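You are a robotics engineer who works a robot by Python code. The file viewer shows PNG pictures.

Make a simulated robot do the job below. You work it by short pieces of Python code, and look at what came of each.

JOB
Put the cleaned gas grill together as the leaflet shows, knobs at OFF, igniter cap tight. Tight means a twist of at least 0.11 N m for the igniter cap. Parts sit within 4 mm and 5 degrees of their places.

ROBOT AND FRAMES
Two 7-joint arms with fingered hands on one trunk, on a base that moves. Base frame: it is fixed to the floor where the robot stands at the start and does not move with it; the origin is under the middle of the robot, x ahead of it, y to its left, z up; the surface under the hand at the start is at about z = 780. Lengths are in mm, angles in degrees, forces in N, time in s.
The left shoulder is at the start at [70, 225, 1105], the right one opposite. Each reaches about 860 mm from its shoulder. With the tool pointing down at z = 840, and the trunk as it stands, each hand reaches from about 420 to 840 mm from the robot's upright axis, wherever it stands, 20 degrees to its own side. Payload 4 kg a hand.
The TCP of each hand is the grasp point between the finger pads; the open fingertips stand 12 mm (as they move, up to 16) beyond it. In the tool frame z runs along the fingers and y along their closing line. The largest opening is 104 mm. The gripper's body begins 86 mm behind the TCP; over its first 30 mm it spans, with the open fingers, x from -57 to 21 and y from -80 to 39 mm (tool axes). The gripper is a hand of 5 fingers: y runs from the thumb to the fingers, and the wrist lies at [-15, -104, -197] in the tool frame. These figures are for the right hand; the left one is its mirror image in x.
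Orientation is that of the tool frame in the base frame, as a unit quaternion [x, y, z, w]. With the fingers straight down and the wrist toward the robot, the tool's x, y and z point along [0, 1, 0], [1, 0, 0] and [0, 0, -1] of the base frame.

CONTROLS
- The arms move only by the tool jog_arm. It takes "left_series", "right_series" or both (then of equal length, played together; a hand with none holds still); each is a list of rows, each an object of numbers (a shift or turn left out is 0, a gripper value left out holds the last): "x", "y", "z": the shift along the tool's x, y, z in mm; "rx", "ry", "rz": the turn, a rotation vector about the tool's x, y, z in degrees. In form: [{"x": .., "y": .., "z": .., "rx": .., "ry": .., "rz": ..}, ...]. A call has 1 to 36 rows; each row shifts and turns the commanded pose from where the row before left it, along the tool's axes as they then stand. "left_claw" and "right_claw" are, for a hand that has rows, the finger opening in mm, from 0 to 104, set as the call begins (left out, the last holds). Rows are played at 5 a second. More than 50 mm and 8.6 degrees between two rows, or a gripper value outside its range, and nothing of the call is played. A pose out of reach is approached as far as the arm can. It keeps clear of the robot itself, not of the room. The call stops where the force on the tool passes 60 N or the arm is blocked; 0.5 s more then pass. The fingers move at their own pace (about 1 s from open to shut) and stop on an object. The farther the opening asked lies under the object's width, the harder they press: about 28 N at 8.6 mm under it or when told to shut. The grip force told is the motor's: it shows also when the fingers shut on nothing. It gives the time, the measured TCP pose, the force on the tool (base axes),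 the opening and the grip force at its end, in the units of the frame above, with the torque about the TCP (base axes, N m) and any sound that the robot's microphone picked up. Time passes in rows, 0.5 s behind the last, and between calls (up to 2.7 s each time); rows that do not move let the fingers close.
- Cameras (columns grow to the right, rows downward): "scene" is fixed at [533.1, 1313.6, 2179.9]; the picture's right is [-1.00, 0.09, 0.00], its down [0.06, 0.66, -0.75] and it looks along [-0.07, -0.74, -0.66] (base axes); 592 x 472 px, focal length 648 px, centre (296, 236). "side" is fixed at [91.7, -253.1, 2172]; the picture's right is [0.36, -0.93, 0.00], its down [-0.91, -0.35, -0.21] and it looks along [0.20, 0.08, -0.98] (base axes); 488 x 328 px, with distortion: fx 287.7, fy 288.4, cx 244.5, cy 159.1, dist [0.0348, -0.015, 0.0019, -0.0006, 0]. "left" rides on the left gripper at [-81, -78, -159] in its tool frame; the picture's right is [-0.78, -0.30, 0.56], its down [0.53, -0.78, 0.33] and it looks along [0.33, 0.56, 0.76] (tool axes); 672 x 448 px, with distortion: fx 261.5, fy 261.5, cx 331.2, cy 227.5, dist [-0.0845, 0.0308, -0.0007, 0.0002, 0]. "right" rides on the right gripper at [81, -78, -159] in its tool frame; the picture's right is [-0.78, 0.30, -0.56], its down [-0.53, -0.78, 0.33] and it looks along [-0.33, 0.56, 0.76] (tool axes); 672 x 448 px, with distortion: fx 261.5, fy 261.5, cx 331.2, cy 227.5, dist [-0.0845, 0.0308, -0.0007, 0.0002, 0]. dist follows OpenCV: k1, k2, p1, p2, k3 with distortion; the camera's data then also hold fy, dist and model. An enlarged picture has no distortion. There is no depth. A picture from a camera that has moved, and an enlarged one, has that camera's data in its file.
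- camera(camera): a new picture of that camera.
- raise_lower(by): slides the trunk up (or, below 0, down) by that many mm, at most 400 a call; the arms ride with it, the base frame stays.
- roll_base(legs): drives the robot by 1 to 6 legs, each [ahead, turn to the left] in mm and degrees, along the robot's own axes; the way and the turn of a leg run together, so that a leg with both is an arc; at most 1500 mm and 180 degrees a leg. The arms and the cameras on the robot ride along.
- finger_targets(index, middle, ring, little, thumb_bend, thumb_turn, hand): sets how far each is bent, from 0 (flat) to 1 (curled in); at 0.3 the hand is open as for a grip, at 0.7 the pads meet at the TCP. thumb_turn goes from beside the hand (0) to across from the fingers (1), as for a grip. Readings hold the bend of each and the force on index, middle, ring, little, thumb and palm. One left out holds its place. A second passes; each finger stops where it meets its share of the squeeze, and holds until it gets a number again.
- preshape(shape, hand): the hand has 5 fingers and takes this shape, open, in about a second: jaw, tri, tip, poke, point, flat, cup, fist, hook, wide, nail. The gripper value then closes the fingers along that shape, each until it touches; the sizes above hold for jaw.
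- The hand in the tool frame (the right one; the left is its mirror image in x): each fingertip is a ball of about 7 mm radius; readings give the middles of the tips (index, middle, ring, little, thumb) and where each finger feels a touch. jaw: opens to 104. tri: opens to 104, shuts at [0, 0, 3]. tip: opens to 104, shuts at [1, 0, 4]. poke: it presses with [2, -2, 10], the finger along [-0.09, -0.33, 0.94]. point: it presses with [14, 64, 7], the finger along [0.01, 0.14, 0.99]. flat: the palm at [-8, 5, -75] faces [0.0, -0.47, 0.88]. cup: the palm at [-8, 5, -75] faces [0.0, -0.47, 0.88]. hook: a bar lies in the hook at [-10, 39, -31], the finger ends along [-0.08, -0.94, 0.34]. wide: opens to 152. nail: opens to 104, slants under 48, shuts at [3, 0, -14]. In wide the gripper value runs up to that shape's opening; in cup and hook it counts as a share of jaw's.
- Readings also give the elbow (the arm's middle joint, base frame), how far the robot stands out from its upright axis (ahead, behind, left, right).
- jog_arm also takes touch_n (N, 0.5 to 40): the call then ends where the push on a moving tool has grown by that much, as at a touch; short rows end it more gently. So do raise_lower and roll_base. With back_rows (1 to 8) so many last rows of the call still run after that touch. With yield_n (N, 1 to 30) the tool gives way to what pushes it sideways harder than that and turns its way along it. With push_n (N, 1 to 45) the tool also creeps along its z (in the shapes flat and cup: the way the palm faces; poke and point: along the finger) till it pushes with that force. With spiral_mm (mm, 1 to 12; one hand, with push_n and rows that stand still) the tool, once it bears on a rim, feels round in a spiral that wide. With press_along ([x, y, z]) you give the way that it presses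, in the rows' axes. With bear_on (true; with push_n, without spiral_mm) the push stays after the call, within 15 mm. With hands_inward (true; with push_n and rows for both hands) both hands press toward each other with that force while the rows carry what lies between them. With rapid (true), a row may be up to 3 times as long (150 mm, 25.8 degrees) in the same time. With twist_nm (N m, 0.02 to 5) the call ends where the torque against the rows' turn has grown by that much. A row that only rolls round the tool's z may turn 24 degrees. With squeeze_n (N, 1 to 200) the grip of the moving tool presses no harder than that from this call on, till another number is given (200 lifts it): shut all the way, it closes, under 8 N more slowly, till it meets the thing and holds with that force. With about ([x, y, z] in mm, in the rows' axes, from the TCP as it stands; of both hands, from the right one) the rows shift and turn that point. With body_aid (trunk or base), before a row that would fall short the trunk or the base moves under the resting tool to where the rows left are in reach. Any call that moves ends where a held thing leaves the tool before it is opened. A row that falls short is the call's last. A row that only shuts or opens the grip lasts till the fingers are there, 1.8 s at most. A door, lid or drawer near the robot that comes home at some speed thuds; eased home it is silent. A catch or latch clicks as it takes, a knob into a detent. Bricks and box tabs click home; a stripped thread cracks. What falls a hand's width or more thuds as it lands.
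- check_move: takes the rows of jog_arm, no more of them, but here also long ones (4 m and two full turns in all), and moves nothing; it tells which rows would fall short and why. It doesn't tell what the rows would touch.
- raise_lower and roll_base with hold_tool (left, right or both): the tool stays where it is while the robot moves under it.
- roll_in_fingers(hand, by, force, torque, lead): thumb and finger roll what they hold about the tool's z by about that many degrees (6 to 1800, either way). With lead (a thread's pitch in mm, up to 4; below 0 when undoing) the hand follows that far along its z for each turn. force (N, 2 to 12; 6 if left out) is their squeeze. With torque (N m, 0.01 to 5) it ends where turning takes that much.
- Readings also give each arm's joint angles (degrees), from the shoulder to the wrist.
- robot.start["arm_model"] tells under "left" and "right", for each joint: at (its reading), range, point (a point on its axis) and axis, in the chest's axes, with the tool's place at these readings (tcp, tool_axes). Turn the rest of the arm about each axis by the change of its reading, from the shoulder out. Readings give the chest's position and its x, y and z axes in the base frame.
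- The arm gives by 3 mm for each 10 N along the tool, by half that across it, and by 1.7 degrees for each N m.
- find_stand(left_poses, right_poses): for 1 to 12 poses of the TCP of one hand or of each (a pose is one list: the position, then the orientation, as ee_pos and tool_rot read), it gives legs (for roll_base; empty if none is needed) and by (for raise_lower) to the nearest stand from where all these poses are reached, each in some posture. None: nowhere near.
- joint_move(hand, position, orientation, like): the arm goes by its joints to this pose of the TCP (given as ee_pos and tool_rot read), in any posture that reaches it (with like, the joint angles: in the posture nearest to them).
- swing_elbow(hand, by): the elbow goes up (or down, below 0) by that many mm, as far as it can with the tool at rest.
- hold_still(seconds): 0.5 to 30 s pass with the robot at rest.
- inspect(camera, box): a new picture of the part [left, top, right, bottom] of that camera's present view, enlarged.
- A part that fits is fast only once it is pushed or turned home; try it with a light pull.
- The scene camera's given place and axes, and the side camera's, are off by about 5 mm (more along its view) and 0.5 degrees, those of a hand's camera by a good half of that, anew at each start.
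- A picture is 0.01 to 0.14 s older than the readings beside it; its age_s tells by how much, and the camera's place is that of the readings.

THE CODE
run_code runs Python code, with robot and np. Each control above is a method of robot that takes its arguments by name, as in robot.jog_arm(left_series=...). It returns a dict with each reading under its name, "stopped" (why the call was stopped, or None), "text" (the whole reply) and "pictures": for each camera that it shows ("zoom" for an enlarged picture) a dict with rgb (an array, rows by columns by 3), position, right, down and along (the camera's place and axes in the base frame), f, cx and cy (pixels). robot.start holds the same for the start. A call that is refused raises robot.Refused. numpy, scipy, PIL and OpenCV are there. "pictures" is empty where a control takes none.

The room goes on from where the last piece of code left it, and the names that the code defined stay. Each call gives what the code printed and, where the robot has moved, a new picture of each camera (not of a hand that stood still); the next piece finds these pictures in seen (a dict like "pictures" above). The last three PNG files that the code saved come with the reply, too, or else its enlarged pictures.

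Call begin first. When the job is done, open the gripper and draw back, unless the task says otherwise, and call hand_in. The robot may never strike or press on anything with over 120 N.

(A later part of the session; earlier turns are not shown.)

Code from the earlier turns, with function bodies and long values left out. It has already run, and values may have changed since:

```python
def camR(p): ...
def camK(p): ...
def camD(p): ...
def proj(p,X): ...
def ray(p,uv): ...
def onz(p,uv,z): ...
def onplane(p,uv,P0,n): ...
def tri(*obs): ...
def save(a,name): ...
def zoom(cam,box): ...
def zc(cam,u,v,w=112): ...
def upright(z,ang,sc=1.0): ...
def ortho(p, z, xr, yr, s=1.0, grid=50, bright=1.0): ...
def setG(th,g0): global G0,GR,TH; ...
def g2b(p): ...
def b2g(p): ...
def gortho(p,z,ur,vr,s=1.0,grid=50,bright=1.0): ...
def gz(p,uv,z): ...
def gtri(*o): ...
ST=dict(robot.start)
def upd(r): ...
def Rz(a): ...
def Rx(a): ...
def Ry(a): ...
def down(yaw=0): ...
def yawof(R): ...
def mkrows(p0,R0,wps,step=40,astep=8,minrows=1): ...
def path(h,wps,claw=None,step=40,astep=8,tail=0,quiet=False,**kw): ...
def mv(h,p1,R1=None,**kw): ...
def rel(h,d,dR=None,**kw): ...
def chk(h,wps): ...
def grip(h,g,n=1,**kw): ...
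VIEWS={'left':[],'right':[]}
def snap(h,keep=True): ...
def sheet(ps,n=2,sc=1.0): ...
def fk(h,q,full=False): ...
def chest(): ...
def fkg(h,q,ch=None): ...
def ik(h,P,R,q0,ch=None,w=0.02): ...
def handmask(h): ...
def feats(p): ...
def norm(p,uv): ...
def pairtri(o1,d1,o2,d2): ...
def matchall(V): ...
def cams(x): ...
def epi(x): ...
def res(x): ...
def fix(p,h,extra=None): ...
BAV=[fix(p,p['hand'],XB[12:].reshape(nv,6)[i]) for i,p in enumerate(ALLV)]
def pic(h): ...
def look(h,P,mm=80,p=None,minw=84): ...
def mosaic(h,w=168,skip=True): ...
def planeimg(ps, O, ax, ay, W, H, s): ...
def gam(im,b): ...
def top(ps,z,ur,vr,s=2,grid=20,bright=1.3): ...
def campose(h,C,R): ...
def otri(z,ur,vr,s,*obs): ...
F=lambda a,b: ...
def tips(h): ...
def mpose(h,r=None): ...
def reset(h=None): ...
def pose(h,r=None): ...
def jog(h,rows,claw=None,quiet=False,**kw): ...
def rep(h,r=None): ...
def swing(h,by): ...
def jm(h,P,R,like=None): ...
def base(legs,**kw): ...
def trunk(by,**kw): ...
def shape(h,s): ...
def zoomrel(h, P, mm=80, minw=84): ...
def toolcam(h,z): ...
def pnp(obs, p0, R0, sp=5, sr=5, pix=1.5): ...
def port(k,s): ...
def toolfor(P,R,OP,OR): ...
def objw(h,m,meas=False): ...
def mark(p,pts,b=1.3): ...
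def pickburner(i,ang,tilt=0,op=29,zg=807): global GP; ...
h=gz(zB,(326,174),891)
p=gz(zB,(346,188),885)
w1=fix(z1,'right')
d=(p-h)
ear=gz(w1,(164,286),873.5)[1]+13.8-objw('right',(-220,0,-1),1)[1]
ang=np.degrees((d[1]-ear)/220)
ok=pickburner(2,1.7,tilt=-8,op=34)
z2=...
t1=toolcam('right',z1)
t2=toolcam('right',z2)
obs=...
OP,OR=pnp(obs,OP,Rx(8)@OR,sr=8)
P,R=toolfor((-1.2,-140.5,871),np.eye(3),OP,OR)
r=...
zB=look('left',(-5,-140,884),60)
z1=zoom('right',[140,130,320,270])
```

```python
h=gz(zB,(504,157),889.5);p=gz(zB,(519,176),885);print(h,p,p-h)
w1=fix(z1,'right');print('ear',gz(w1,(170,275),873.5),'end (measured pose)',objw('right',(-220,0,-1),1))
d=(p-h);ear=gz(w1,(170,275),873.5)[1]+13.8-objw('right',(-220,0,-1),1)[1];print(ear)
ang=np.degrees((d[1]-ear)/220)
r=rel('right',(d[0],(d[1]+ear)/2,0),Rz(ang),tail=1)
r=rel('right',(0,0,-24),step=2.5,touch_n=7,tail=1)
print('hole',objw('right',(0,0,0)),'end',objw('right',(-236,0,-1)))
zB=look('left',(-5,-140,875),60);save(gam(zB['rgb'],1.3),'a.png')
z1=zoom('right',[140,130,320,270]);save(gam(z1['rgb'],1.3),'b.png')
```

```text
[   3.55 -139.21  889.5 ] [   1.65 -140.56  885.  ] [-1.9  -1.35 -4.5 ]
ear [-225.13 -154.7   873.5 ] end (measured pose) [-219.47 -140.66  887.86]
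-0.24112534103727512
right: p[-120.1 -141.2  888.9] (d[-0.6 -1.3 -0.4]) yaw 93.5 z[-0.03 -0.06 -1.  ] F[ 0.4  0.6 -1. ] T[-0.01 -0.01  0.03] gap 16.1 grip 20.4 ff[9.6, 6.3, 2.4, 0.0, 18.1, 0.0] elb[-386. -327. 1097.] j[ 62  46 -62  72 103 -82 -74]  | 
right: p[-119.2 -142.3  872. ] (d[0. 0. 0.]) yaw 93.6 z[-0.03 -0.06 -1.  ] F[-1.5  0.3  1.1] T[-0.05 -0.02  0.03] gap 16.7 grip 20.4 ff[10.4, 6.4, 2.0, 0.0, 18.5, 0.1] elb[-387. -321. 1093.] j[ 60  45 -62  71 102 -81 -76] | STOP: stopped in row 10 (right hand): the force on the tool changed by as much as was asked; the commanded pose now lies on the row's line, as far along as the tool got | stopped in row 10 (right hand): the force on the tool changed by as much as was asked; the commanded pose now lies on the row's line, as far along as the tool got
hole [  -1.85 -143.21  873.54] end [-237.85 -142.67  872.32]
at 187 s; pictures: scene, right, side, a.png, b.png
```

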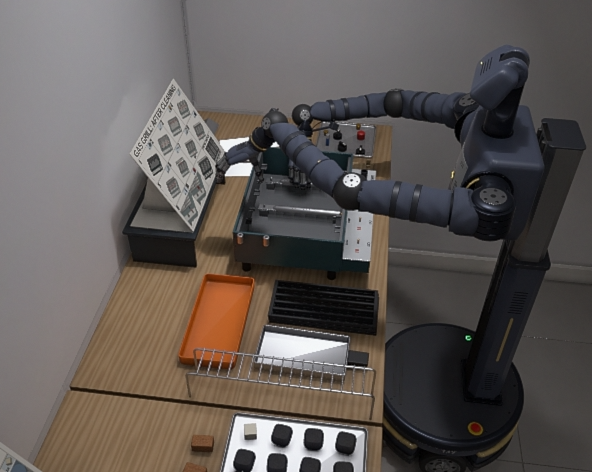

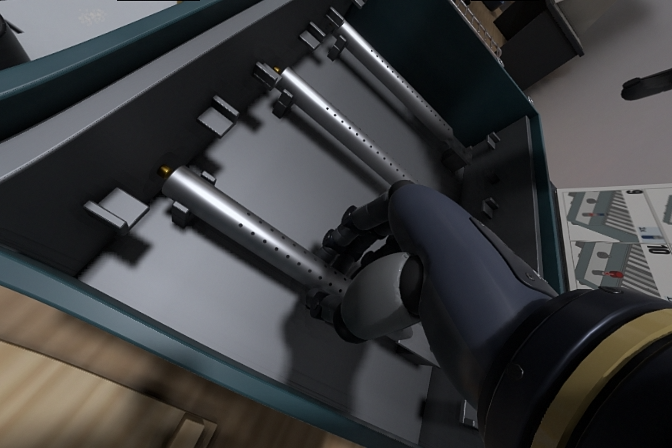

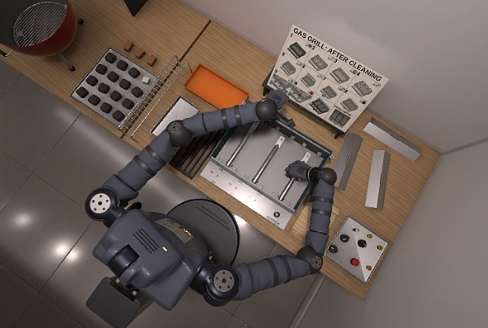

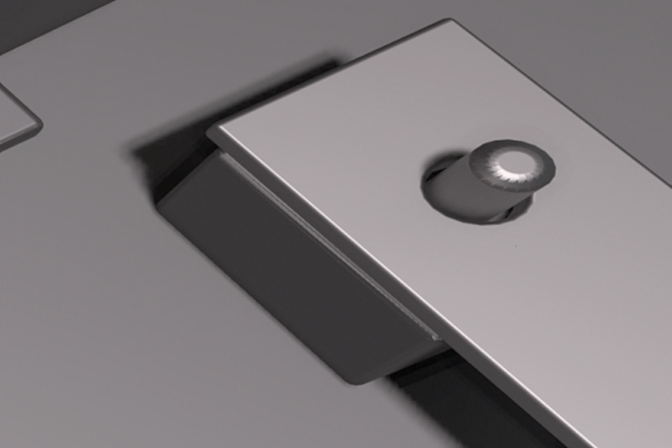

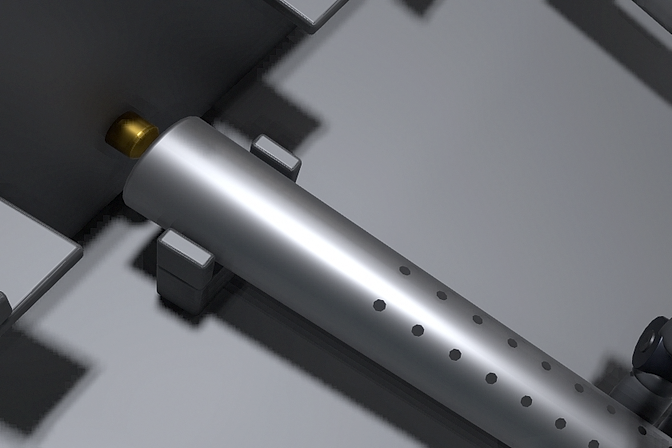

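```python
r=grip('right',36,n=3,quiet=True)
r=rel('right',(0,0,40),step=10,quiet=True);r=mv('right',(-150,-160,1030),down(85),quiet=True)
r=mv('left',(-50,330,1080),down(0),quiet=True)
R=down(5);r=mv('right',(-280,-400,1030),down(30),quiet=True)
r=mv('right',campose('right',(-370,-470,1120),R),R,tail=3,claw=5);ME=mosaic('right');PE=pic('right')
R=down(20);r=mv('right',campose('right',(-270,-540,1120),R),R,tail=3);MF=mosaic('right');PF=pic('right')
save(top(ME,800,(-350,-100),(-720,-420),3.5,20),'a.png');save(top(MF,800,(-350,-100),(-720,-420),3.5,20),'b.png')
```

```text
right: p[-285.1 -543.   961.3] (d[0.2 1.  0.4]) yaw 5.0 z[-0. -0. -1.] F[-0.5 -0.2  0.8] T[-0.01 -0.02  0.  ] gap 6.3 grip 0.1 ff[0.0, 0.0, 0.1, 0.0, 0.0, 0.1] elb[-650. -423. 1243.] j[ 50 105 -70  81 128 -43 -44]  | 
right: p[-169.3 -589.6  961. ] (d[-0.4 -0.2 -0.1]) yaw 20.1 z[ 0.  0. -1.] F[0.6 0.4 0. ] T[0.01 0.01 0.  ] gap 6.3 grip 0.0 ff[0.0, 0.1, 0.0, 0.1, 0.1, 0.1] elb[-451. -392. 1168.] j[ 74  64 -56  17 105 -77 -74]  |
at 199 s; pictures: scene, right, left, side, a.png, b.png
```

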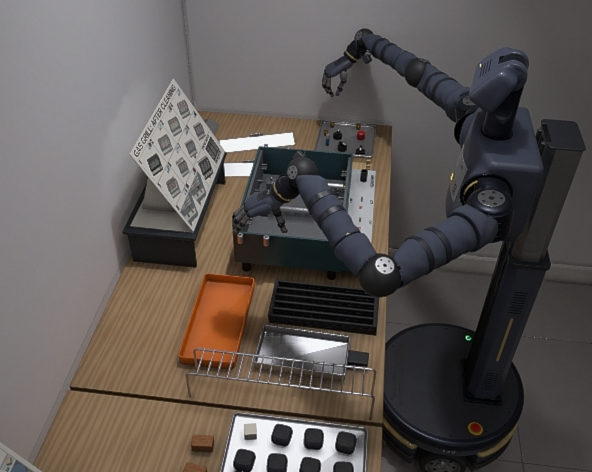

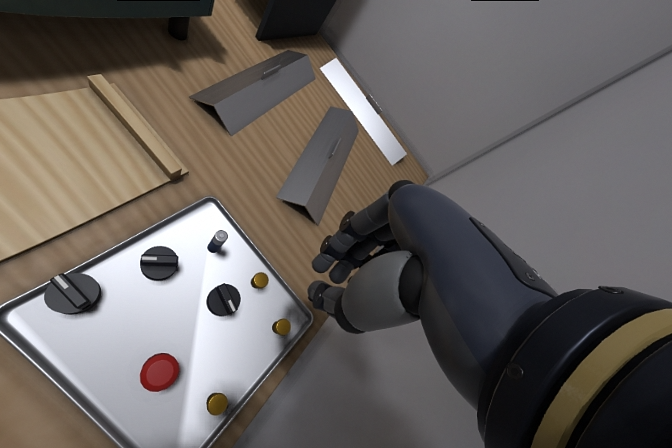

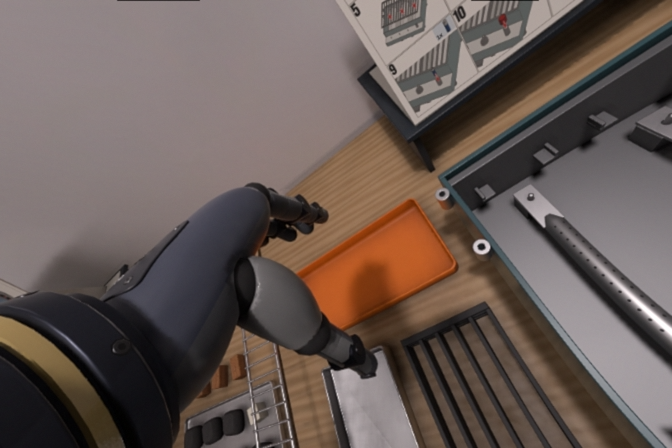

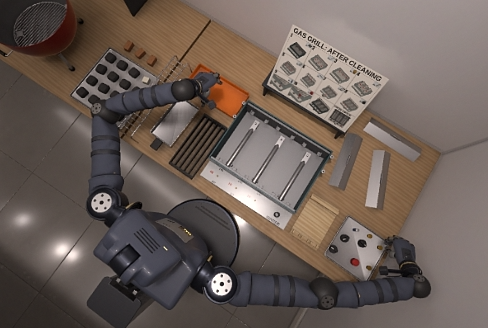

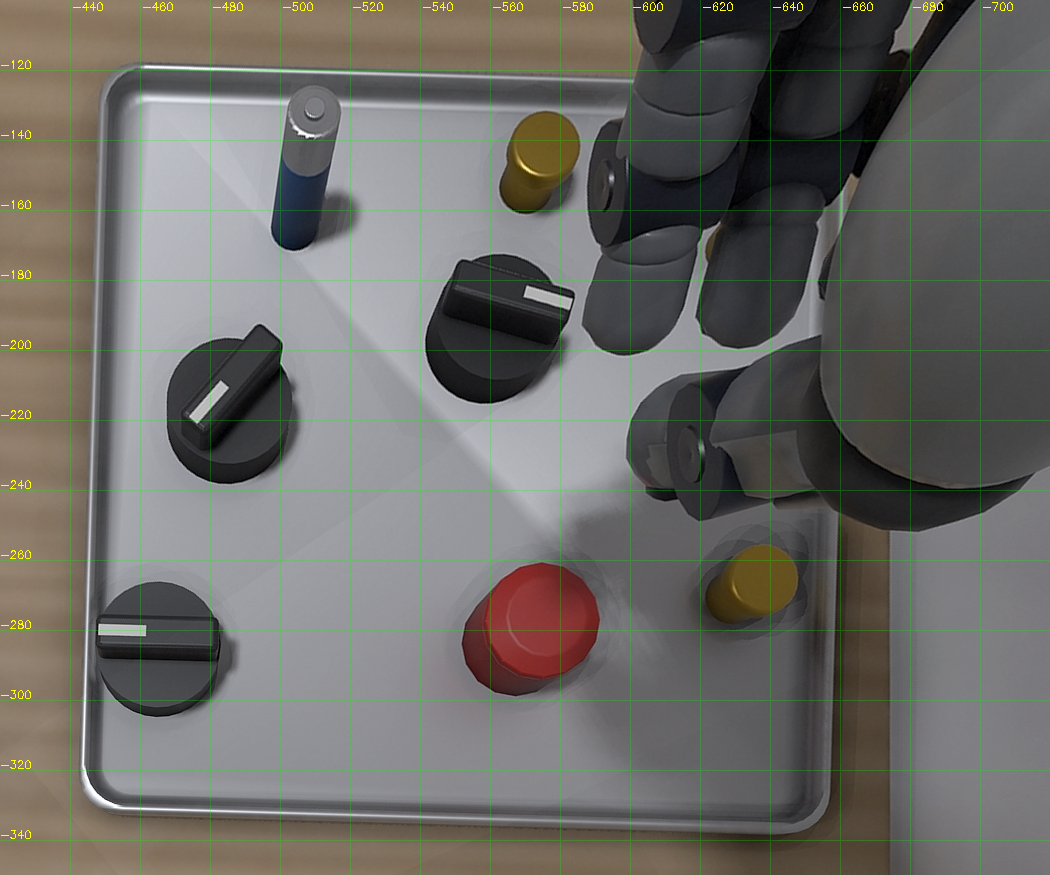

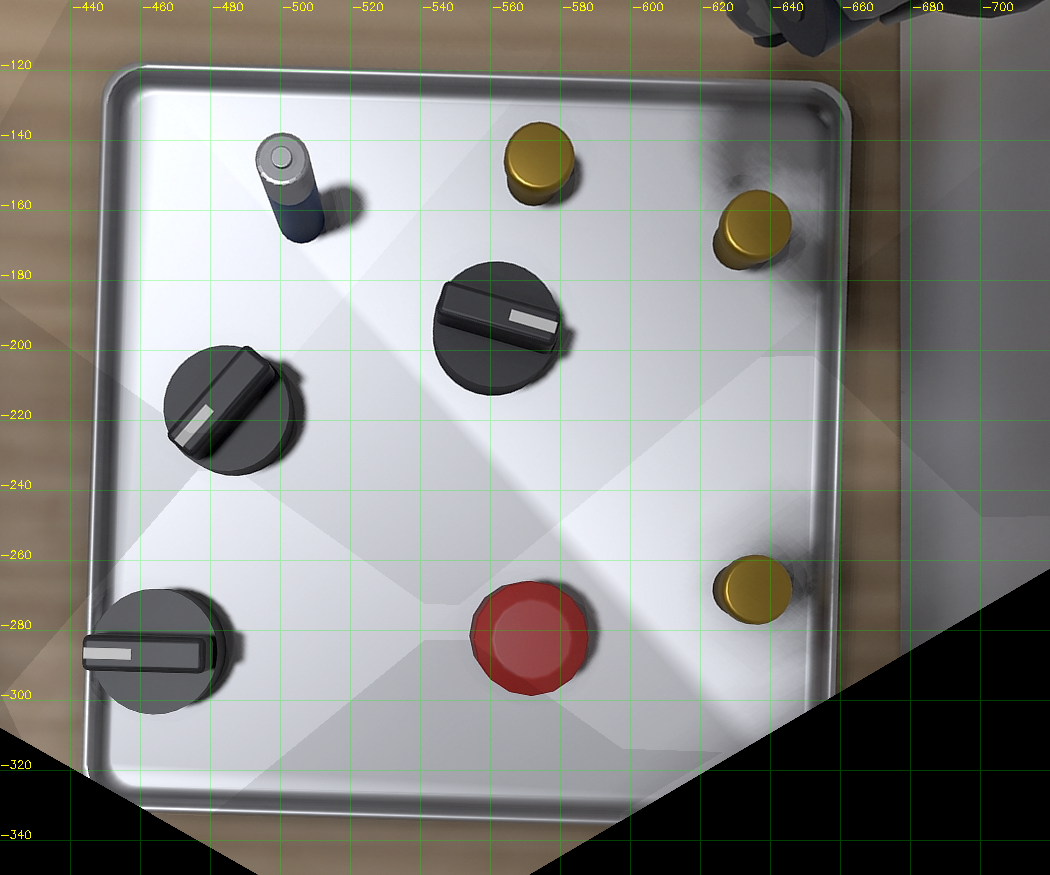

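```python
F=lambda a,b:otri(800,(-350,-100),(-720,-420),3.5,(ME,a),(MF,b))
for n,a,b in [('nut1 top',(545,145),(540,155)),('nut3 top',(764,577),(759,590)),('batt top',(314,108),(281,157)),('cap top',(546,617),(532,638)),('k1 mark out',(98,630),(83,654)),('k1 mark in',(146,631),(131,654)),('k1 far end',(216,633),(204,655)),('k2 mark out',(190,420),(179,443)),('k2 mark in',(225,385),(209,408)),('k3 mark out',(572,303),(557,327)),('k3 mark in',(526,291),(510,315)),('k1 disc',(158,642),(154,651)),('tray corner',(110,68),(114,70))]:
    print(n,F(a,b))
print(b2g(ME[0]['position']),b2g(MF[0]['position']))
def bearing(p,uv):
    o,d=ray(p,uv);o=b2g(o);d=d@GR;return o[:2],d[:2]/np.linalg.norm(d[:2])
nl=len(VIEWS['left'])
obs=[(BAV[nl],(560,93)),(PF,(560,110)),(BAV[2],(160,28))]
save(sheet([BAV[nl],PF,BAV[2],PE],2),'a.png')
A=np.zeros((2,2));b=np.zeros(2)
for p,uv in obs:
    o,d=bearing(p,uv);print(o,d);M=np.eye(2)-np.outer(d,d);A+=M;b+=M@o
print(np.linalg.solve(A,b))
```

```text
nut1 top (array([-147.3, -573.2,  808.2]), [0.3, 0.3])
nut3 top (array([-268.3, -633.3,  810.3]), [0.5, 0.5])
batt top (array([-159.9, -504.9,  839.6]), [0.3, 0.3])
cap top (array([-281.4, -570.1,  818.3]), [0.1, 0.1])
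k1 mark out (array([-285.5, -449.6,  820.3]), [0.3, 0.3])
k1 mark in (array([-285.6, -462.3,  819.7]), [0.2, 0.2])
k1 far end (array([-285.8, -481.4,  818. ]), [0.4, 0.4])
k2 mark out (array([-228.6, -474.5,  818. ]), [0.6, 0.6])
k2 mark in (array([-219.8, -483.4,  820.1]), [0.1, 0.1])
k3 mark out (array([-198. , -576.4,  820.3]), [0.3, 0.3])
k3 mark in (array([-195. , -563.9,  820.7]), [0.2, 0.2])
k1 disc (array([-285.4, -465.5,  807.2]), [0.3, 0.3])
tray corner (array([-119.1, -451.8,  798.9]), [0.6, 0.6])
[-365.34 -469.23 1121.94] [-268.31 -539.74 1120.95]
[-329.94 -246.41] [ 0.85 -0.53]
[-268.31 -539.74] [ 0.97 -0.24]
[-204.64  105.35] [ 0.61 -0.8 ]
[ 412.33 -706.01]
at 199 s; pictures: a.png
```

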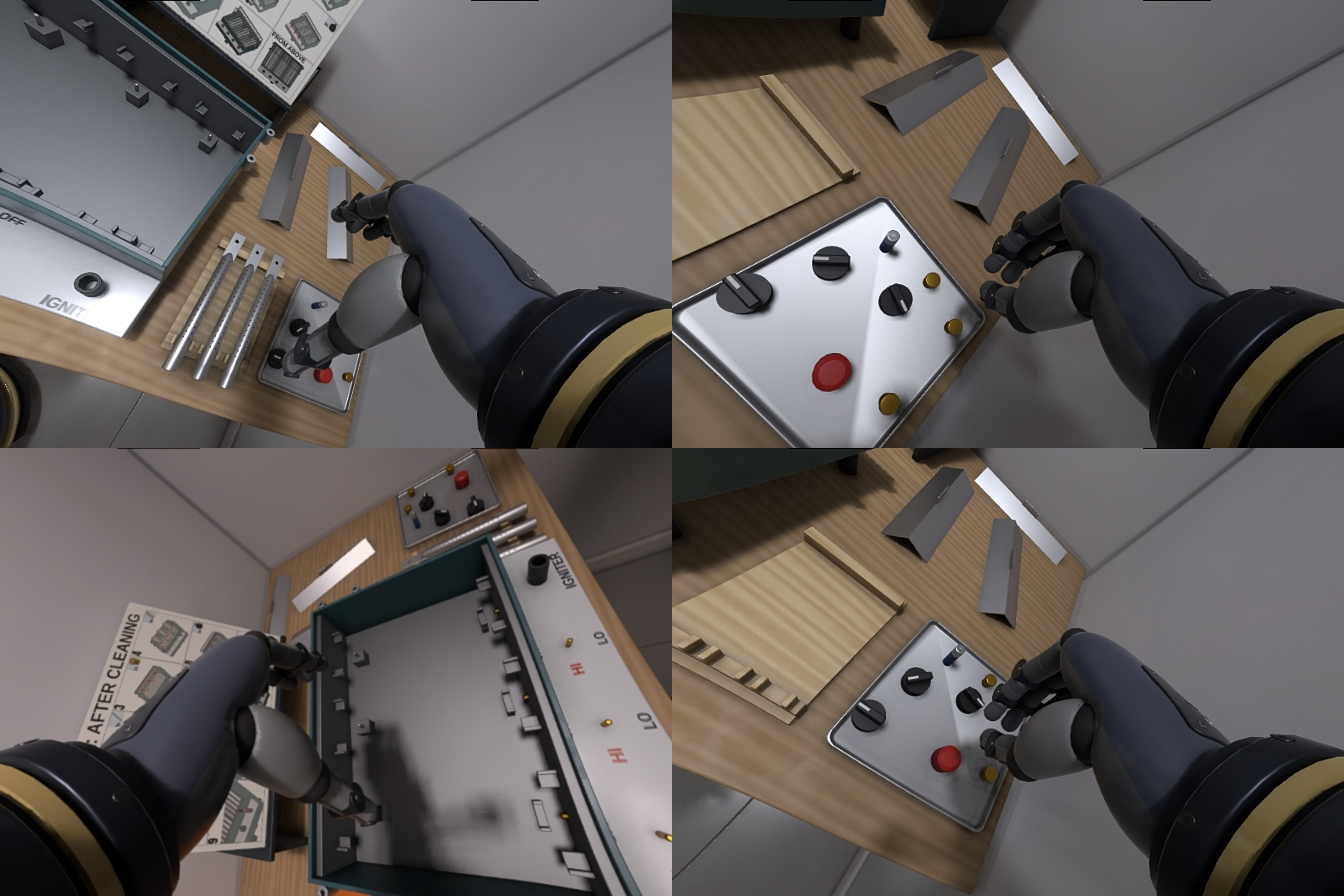

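```python
r=mv('right',(-250,-400,1030),down(0),quiet=True)
for P in[(-148,-573,806),(-166,-634,806),(-268,-634,806),(0,140,890),(0,0,890),(0,-140,890),(0,140,1000)]:
    print(P,ik('right',np.array(P),down(-90),[65,60,-65,80,70,-70,100]))
r=chk('right',[((-200,-380,1030),down(-90)),((-150,-573,900),down(-90)),((-150,-573,806),down(-90))])
r=chk('right',[((-200,-380,1030),down(-90)),((0,140,1030),down(-90)),((0,140,890),down(-90))])
for s in('tri','nail','tip'):
    shape('right',s);grip('right',19,n=2,quiet=True);print(s,ST['right_fingertips'])
```

```text
(-148, -573, 806) (array([ 60.57,  58.71, -78.59,  45.53,  49.13, -64.94,  91.22]), np.float64(0.010939782078373206), array([-438.6 , -374.86, 1111.92]))
(-166, -634, 806) (array([ 61.34,  54.85, -77.65,  26.46,  54.65, -55.99,  77.04]), np.float64(0.04071667120409661), array([-421.56, -361.69, 1105.89]))
(-268, -634, 806) (array([ 49.57,  78.18, -78.14,  62.01,  53.59, -56.64,  93.86]), np.float64(0.0036928756754716985), array([-535.96, -421.59, 1147.8 ]))
(0, 140, 890) (array([ 78.97, -23.  , -89.94,  14.52,  53.43, -95.72, 127.06]), np.float64(31.85867166264886), array([-311.87,   43.75, 1144.46]))
(0, 0, 890) (array([  78.31,   -7.24,  -86.79,   24.96,   49.52, -101.49,  121.45]), np.float64(0.05680700884151238), array([-284.43,  -42.34, 1136.3 ]))
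(0, -140, 890) (array([  77.32,   16.12,  -85.59,   47.15,   48.63, -101.55,  119.8 ]), np.float64(0.01742170969541654), array([-288.39, -176.23, 1131.65]))
(0, 140, 1000) (array([  89.96,  -23.  ,  -89.87,   15.84,   59.11, -105.08,  123.13]), np.float64(26.52944037559558), array([-306.37,   43.7 , 1200.91]))
every row is in reach
right fingertips at the last pose, as now bent (base frame): [[224.0, -822.0, 803.0], [207.0, -819.0, 803.0], [191.0, -815.0, 806.0], [175.0, -814.0, 819.0], [222.0, -802.0, 804.0]]
right hand would fall short: row 2, 3 (row 2: the arm is stretched; short by 55.0 mm and 0.0 degrees; no clear posture reaches the last pose from here; it does with the base 200.0 mm ahead and 0.0 to the left; it does with the tool turned by [16.0, -25.0, 0.0] degrees about the base axes; with body_aid the robot looks for a place from which the rows are in reach)
right fingertips at the last pose, as now bent (base frame): [[519.0, -156.0, 886.0], [503.0, -153.0, 886.0], [487.0, -149.0, 889.0], [471.0, -148.0, 902.0], [518.0, -136.0, 887.0]]
right: p[-249.7 -398.7 1029.2] (d[ 0.3  1.9 -0.3]) yaw -0.1 z[ 0. -0. -1.] F[ 0.3  0.1 -0.2] T[ 0.   -0.05  0.02] gap 97.7 grip 0.0 ff[0.0, 0.0, 0.1, 0.0, 0.0, 0.0] elb[-664. -421. 1264.] j[ 51 108 -56 110  95 -46   7]  | 
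tri [[9.0, 16.1, 3.8], [-8.6, 16.8, 4.2], [-24.9, -7.8, -55.6], [-35.9, -9.5, -62.0], [-0.6, -16.6, 3.4]]
right: p[-249.6 -398.1 1029.1] (d[ 0.2  1.2 -0.3]) yaw -0.1 z[ 0. -0. -1.] F[-0.2 -0.   0.4] T[-0.   -0.03  0.03] gap 100.0 grip 0.0 ff[0.0, 0.1, 0.1, 0.1, 0.0, 0.0] elb[-664. -421. 1264.] j[ 51 108 -56 110  95 -46   7]  | 
nail [[2.2, 16.8, -14.1], [-8.5, -3.6, -46.3], [-24.9, -7.2, -56.5], [-36.4, -7.7, -62.0], [2.9, -16.8, -15.3]]
right: p[-249.5 -397.8 1029. ] (d[ 0.1  0.8 -0.2]) yaw -0.1 z[ 0. -0. -1.] F[0.7 0.5 0. ] T[ 0.01  0.   -0.03] gap 95.5 grip 0.0 ff[0.0, 0.0, 0.0, 0.0, 0.0, 0.1] elb[-664. -421. 1264.] j[ 51 108 -56 110  95 -46   7]  | 
tip [[0.2, 16.4, 3.9], [-8.5, -3.6, -46.3], [-24.9, -7.2, -56.5], [-36.4, -7.7, -62.0], [0.4, -16.8, 3.2]]
at 212 s; pictures: scene, right, side
```

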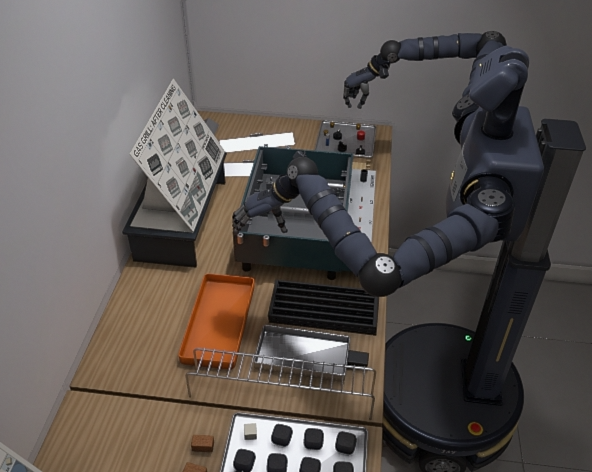

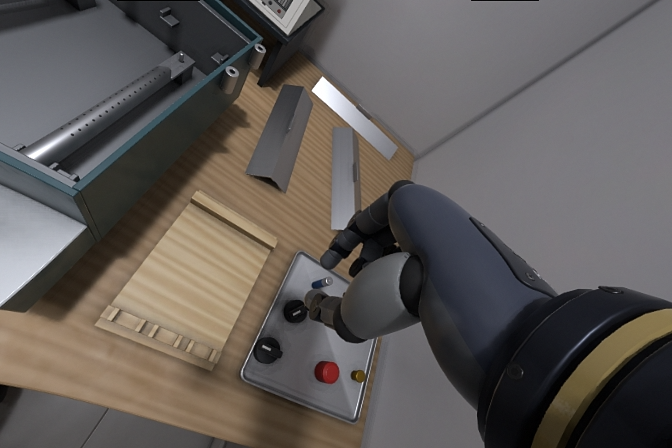

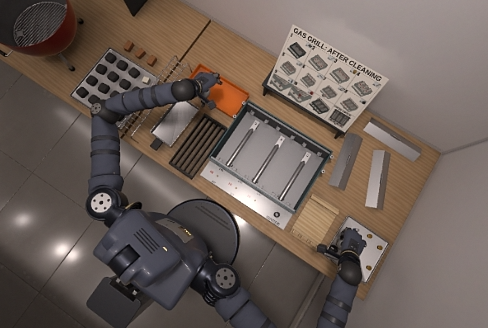

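```python
r=mv('left',(-150,400,1100),down(0),quiet=True)
r=base([[80,0]])
shape('right','tri');grip('right',32,n=2,quiet=True);tips('right')
r=chk('right',[((-150,-420,1030),down(-90)),((0,140,1030),down(-90)),((0,140,890),down(-90))])
r=mv('right',(-150,-450,1030),down(-90));
NUT=[np.array([-147.3,-573.2]),np.array([-166.5,-633.3]),np.array([-268.3,-633.3])]
print(gz(MF[0],proj(MF[0],g2b((-100-225/3.5,-420-758/3.5,800)))[0],809.5))
r=mv('right',(*NUT[0],900),down(-90),tail=2,step=25)
zz=look('right',(*NUT[0],800),110);save(mark(zz,[(*NUT[0],809.5),(*NUT[1],809.5)]),'a.png')
```

```text
chest [-592.  123. 1201.] heading -0.3 None
right: p[-170.  -399.5 1029.2] (d[ 0.5 -0.1 -2.1]) yaw -0.1 z[ 0. -0. -1.] F[1.3 0.5 0.3] T[-0.01 -0.02 -0.01] gap 99.2 grip 0.0 ff[0.0, 0.0, 0.0, 0.0, 0.1, 0.0] elb[-584. -421. 1262.] j[ 51 108 -56 110  95 -46   7]  | 
tips tool [[8.9, 23.3, 3.8], [-8.0, 22.1, 4.1], [-24.9, -7.2, -56.5], [-36.4, -7.7, -62.0], [-0.2, -23.8, 2.8]]
tips world [[-146.5, -390.7, 1024.4], [-147.7, -407.6, 1024.2], [-177.2, -424.3, 1084.7], [-177.7, -435.8, 1090.2], [-193.6, -399.7, 1025.3]]
every row is in reach
right fingertips at the last pose, as now bent (base frame): [[521.0, -169.0, 887.0], [504.0, -165.0, 887.0], [495.0, -133.0, 947.0], [483.0, -129.0, 953.0], [523.0, -122.0, 888.0]]
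right: p[-150.  -450.1 1029.9] (d[ 0.1 -0.2 -0.3]) yaw -89.9 z[-0.  0. -1.] F[ 0.1  0.3 -0.6] T[0.03 0.03 0.  ] gap 31.1 grip 0.0 ff[0.0, 0.0, 0.1, 0.0, 0.0, 0.0] elb[-459. -424. 1166.] j[  50   80  -40  102   48 -110   98]  | 
[-167.36 -633.71  809.5 ]
right: p[-147.9 -572.1  899.7] (d[-0.8  1.5 -0.4]) yaw -89.9 z[-0. -0. -1.] F[-0.2 -0.   0.4] T[-0.02 -0.01  0.01] gap 31.1 grip 0.0 ff[0.0, 0.1, 0.0, 0.0, 0.0, 0.0] elb[-467. -422. 1147.] j[ 37  79 -45  78  45 -80  92]  |
at 223 s; pictures: scene, right, left, side, a.png
```

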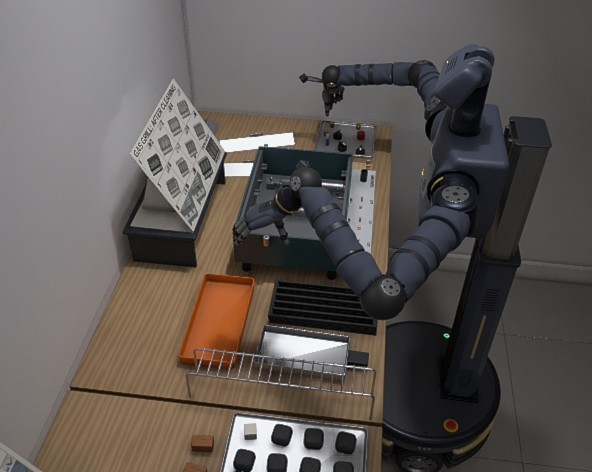

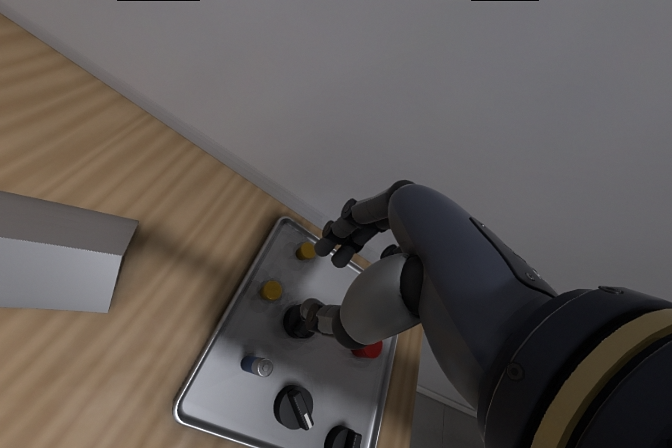

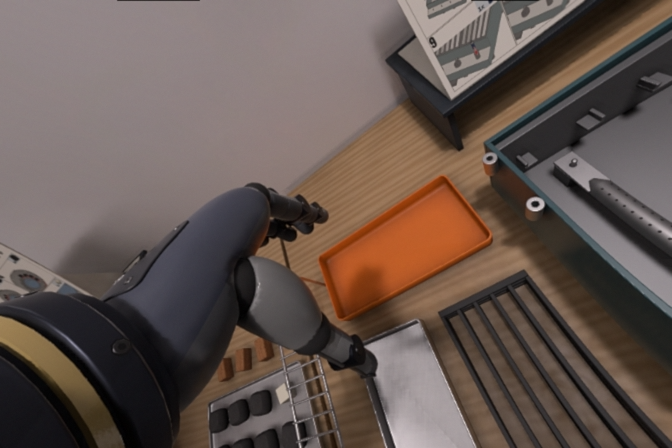

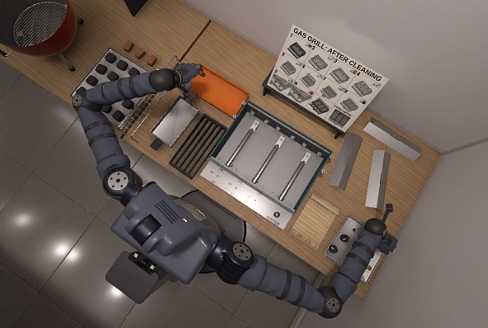

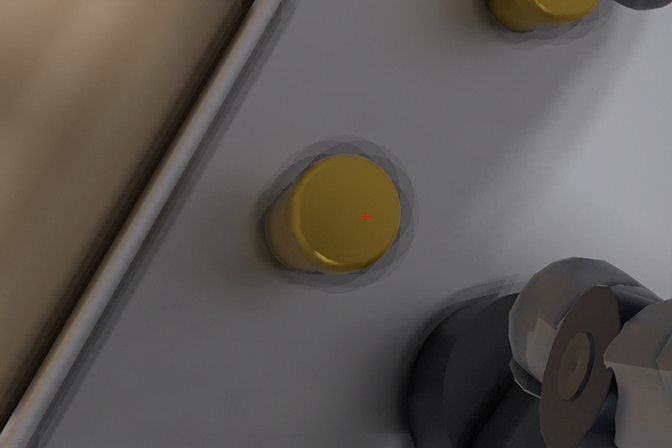

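```python
def op(p,z,ur,vr,s,c,r):
    p=p[0] if isinstance(p,list) else p
    return (p,proj(p,g2b((ur[1]-r/s,vr[1]-c/s,z)))[0])
def tri2(*rays):
    A=np.zeros((3,3));b=np.zeros(3);rs=[]
    for o,d in rays:
        d=d/np.linalg.norm(d);M=np.eye(3)-np.outer(d,d);A+=M;b+=M@o;rs.append((o,M))
    X=np.linalg.solve(A,b);return X.round(1),[round(float(np.linalg.norm(M@(X-o))),1) for o,M in rs]
def gray(p,uv):
    o,d=ray(p,uv);return b2g(o),d@GR
def oray(p,z,ur,vr,s,c,r):
    p=p[0] if isinstance(p,list) else p;o=b2g(p['position']);return o,np.array((ur[1]-r/s,vr[1]-c/s,z))-o
a=(800,(-350,-100),(-720,-420),3.5)
print(tri2(oray(ME,*a,545,145),oray(MF,*a,540,155),gray(zz,(345,211))))
r=mv('right',(*NUT[0],840),down(-90),tail=2,step=15,touch_n=5)
z2=look('right',(*NUT[0],805),90);save(mark(z2,[(*NUT[0],809.5)]),'a.png')
```

```text
(array([-145.4, -573.9,  804.7]), [0.5, 0.7, 0.2])
right: p[-147.4 -573.7  839.9] (d[-0.2 -1.  -0.2]) yaw -90.1 z[ 0. -0. -1.] F[ 1.6 -0.8  0. ] T[ 0.03 -0.   -0.01] gap 31.1 grip 0.0 ff[0.1, 0.0, 0.1, 0.0, 0.0, 0.0] elb[-454. -416. 1127.] j[ 36  75 -50  72  43 -74  95]  |
at 226 s; pictures: scene, right, side, a.png
```

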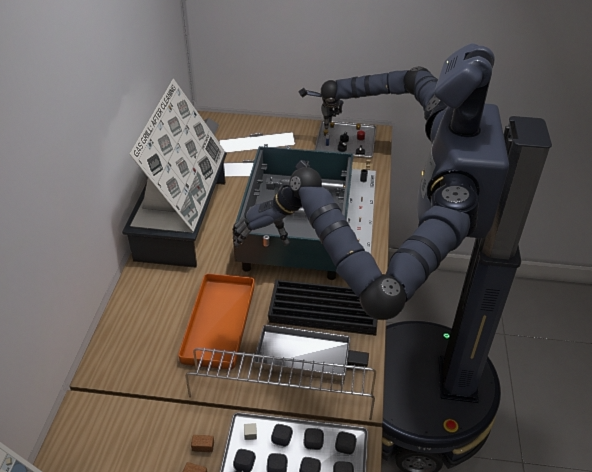

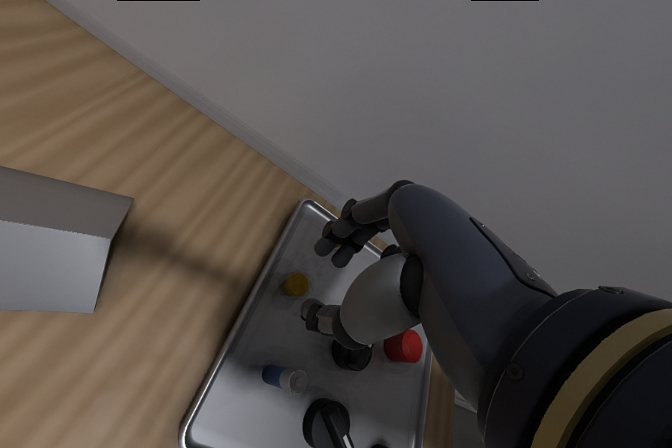

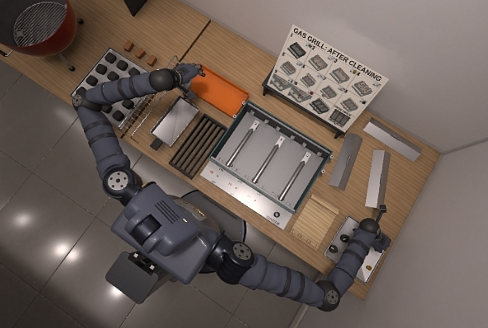

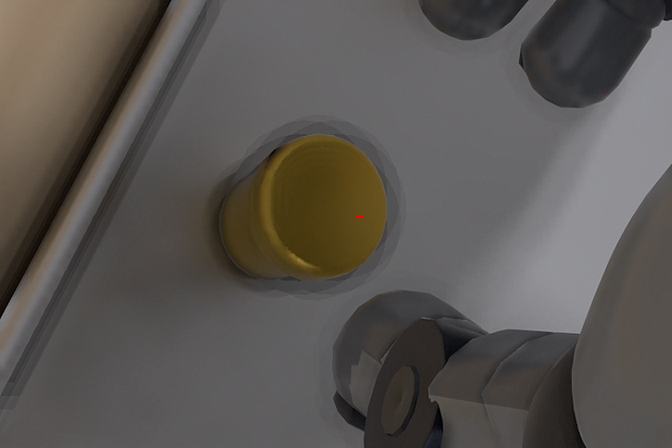

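```python
X,e=tri2(oray(ME,*a,545,145),oray(MF,*a,540,155),gray(zz,(345,211)),gray(z2,(323,205)));print(X,e)
print(gz(z2,(323,205),X[2]),mpose('right')[0]-pose('right')[0])
for n,A_,B_ in[('nut2',None,(758,225)),('nut3',(764,577),(759,590))]:
    o,d=oray(MF,*a,*B_);print(n,o+d*(X[2]-o[2])/d[2])
r=mv('right',(X[0]-0.3,X[1],X[2]-0.5),down(-90),tail=2,step=7,touch_n=4)
z3=zoomrel('right',(0,0,5),70);save(gam(z3['rgb'],1.5),'a.png')
```

```text
[-144.8 -574.2  803.8] [0.7, 0.9, 0.5, 0.8]
[-143.96 -574.39  803.8 ] [-0.19 -0.99 -0.2 ]
nut2 [-165.52 -635.42  803.8 ]
nut3 [-268.57 -635.71  803.8 ]
right: p[-144.9 -574.6  803.8] (d[ 0.4 -1.   1.3]) yaw -90.1 z[ 0. -0. -1.] F[-0.3 -0.2  0.3] T[-0.    0.02  0.01] gap 31.1 grip 0.1 ff[0.0, 0.0, 0.0, 0.1, 0.1, 0.0] elb[-444. -408. 1105.] j[ 34  71 -51  67  41 -70  96]  |
at 228 s; pictures: scene, right, side, a.png
```

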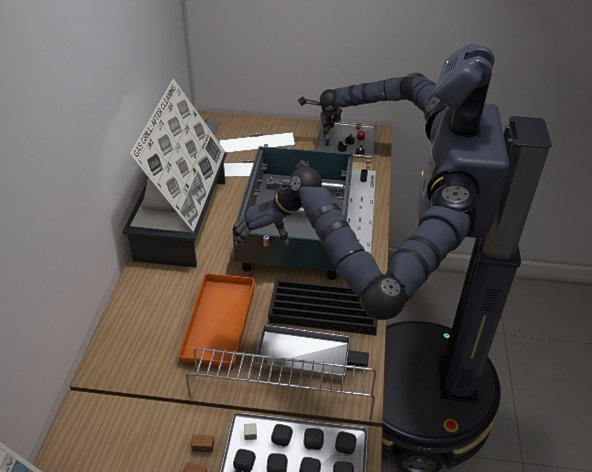

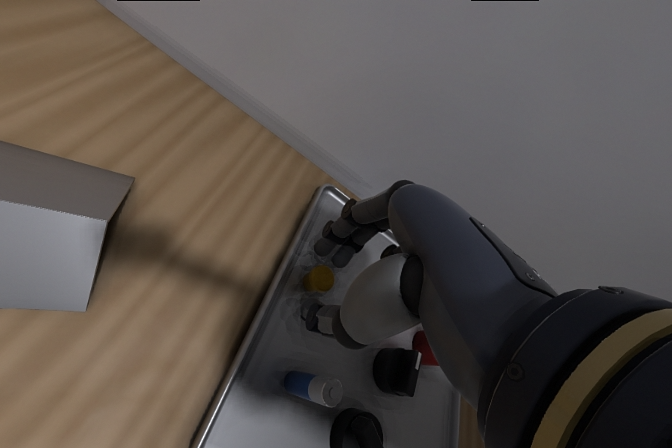

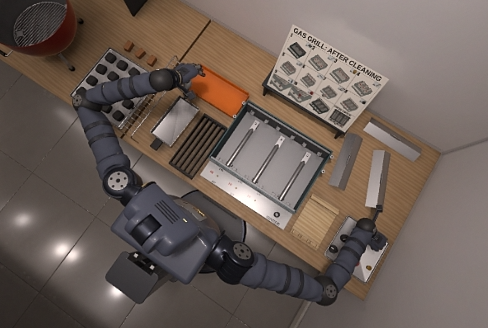

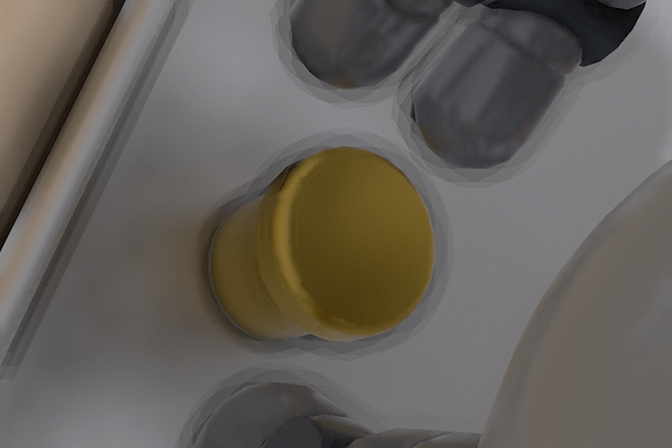

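```python
def rawcam(z):  # undo fix for toolcam use (only intrinsics are kept)
    return toolcam(z['hand'],z)
t3=rawcam(z3)
for zt in(-2,0,2,4): print(zt,onz(t3,(358,241),zt),np.linalg.norm(onz(t3,(352,147),zt+1)-onz(t3,(343,339),zt+1)))
r=rel('right',(0,0,-1.5),tail=1,quiet=True)
r=grip('right',0,n=4,squeeze_n=8);tips('right')
z4=zoomrel('right',(0,0,5),70)
r=rel('right',(0,0,24),step=8);
z5=zoomrel('right',(0,0,5),70);save(gam(sheet([z4,z5]),1.5),'a.png')
```

```text
-2 [ 2.11 -0.88 -2.  ] 19.93578798792435
0 [1.13 0.06 0.  ] 20.186339964977215
2 [0.15 1.   2.  ] 20.436891942030076
4 [-0.83  1.93  4.  ] 20.68744391908292
right: p[-144.6 -574.6  802.5] (d[ 0.4 -0.   0.2]) yaw -90.1 z[ 0. -0. -1.] F[ 0.2 -0.4  0.5] T[-0.01 -0.02 -0.01] gap 11.8 grip 6.3 ff[3.5, 2.6, 0.0, 0.1, 5.9, 0.0] elb[-447. -408. 1109.] j[ 34  71 -51  67  41 -70  96]  | 
tips tool [[9.4, 11.4, 4.0], [-8.5, 11.1, 4.1], [-24.8, -7.3, -62.8], [-35.8, -6.1, -67.5], [-0.3, -16.1, 3.1]]
tips world [[-135.3, -586.1, 798.5], [-153.2, -585.7, 798.4], [-169.5, -567.2, 865.2], [-180.5, -568.4, 869.9], [-144.9, -558.5, 799.4]]
right: p[-144.6 -574.7  826.7] (d[ 0.  -0.2  1. ]) yaw -90.2 z[ 0. -0. -1.] F[-0.1  0.6 -0.2] T[0.03 0.03 0.  ] gap 10.8 grip 7.4 ff[4.2, 3.0, 0.0, 0.0, 6.6, 0.0] elb[-447. -412. 1122.] j[ 35  73 -50  70  42 -72  95]  |
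at 231 s; pictures: scene, right, side, a.png
```

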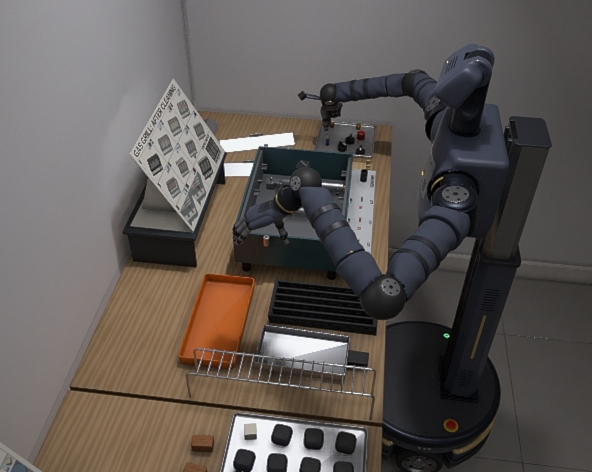

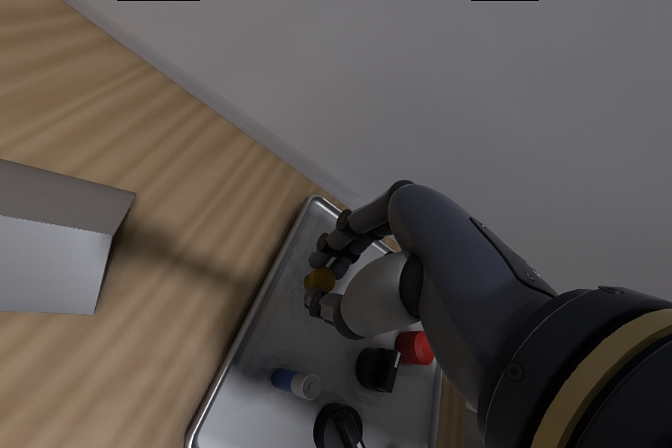

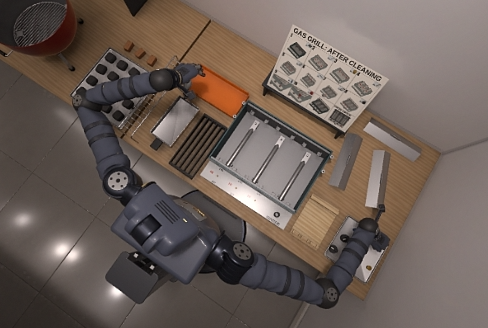

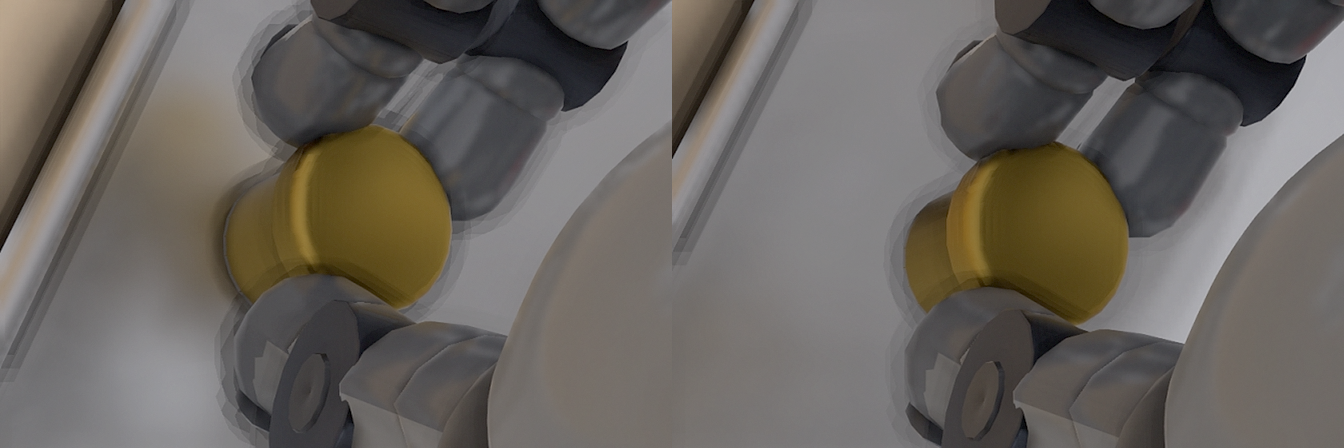

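```python
r=grip('right',0,n=2,squeeze_n=12,quiet=True)
r=rel('right',(0,0,190),step=30,quiet=True)
R=down(-25);r=mv('left',campose('left',(-300,360,1185),R),R,quiet=True)
r=path('right',[((-60,-300,1020),down(-90)),((-5,140,1020),down(-90))],step=35,tail=1)
r=mv('right',(0,140,960),down(-90),step=15,tail=1,quiet=True)
r=mv('right',(0,140,915),down(-90),step=10,touch_n=5,tail=2)
zr=look('right',(0,140,897),75);zl=look('left',(0,140,897),70)
save(gam(zr['rgb'],1.5),'a.png');save(gam(zl['rgb'],1.5),'b.png')
```

```text
right: p[  -4.9  137.6 1018.7] (d[ 0.  -0.4 -0.2]) yaw -89.9 z[-0. -0. -1.] F[ 0.6 -0.6 -0.8] T[-0.02  0.02  0.02] gap 9.8 grip 11.6 ff[6.9, 4.8, 0.0, 0.1, 11.0, 0.0] elb[-211.   -2. 1241.] j[  98  -14 -105   43   86 -114  142]  | 
right: p[ -0.2 140.  915. ] (d[-0.3 -0.   0. ]) yaw -90.0 z[-0. -0. -1.] F[-0.5  0.3 -0.7] T[ 0.04 -0.02  0.01] gap 9.9 grip 12.1 ff[8.1, 5.2, 0.0, 0.1, 11.7, 0.1] elb[-216.   10. 1167.] j[  84  -17 -102   36   72 -109  141]  |
at 244 s; pictures: scene, right, left, side, a.png, b.png
```

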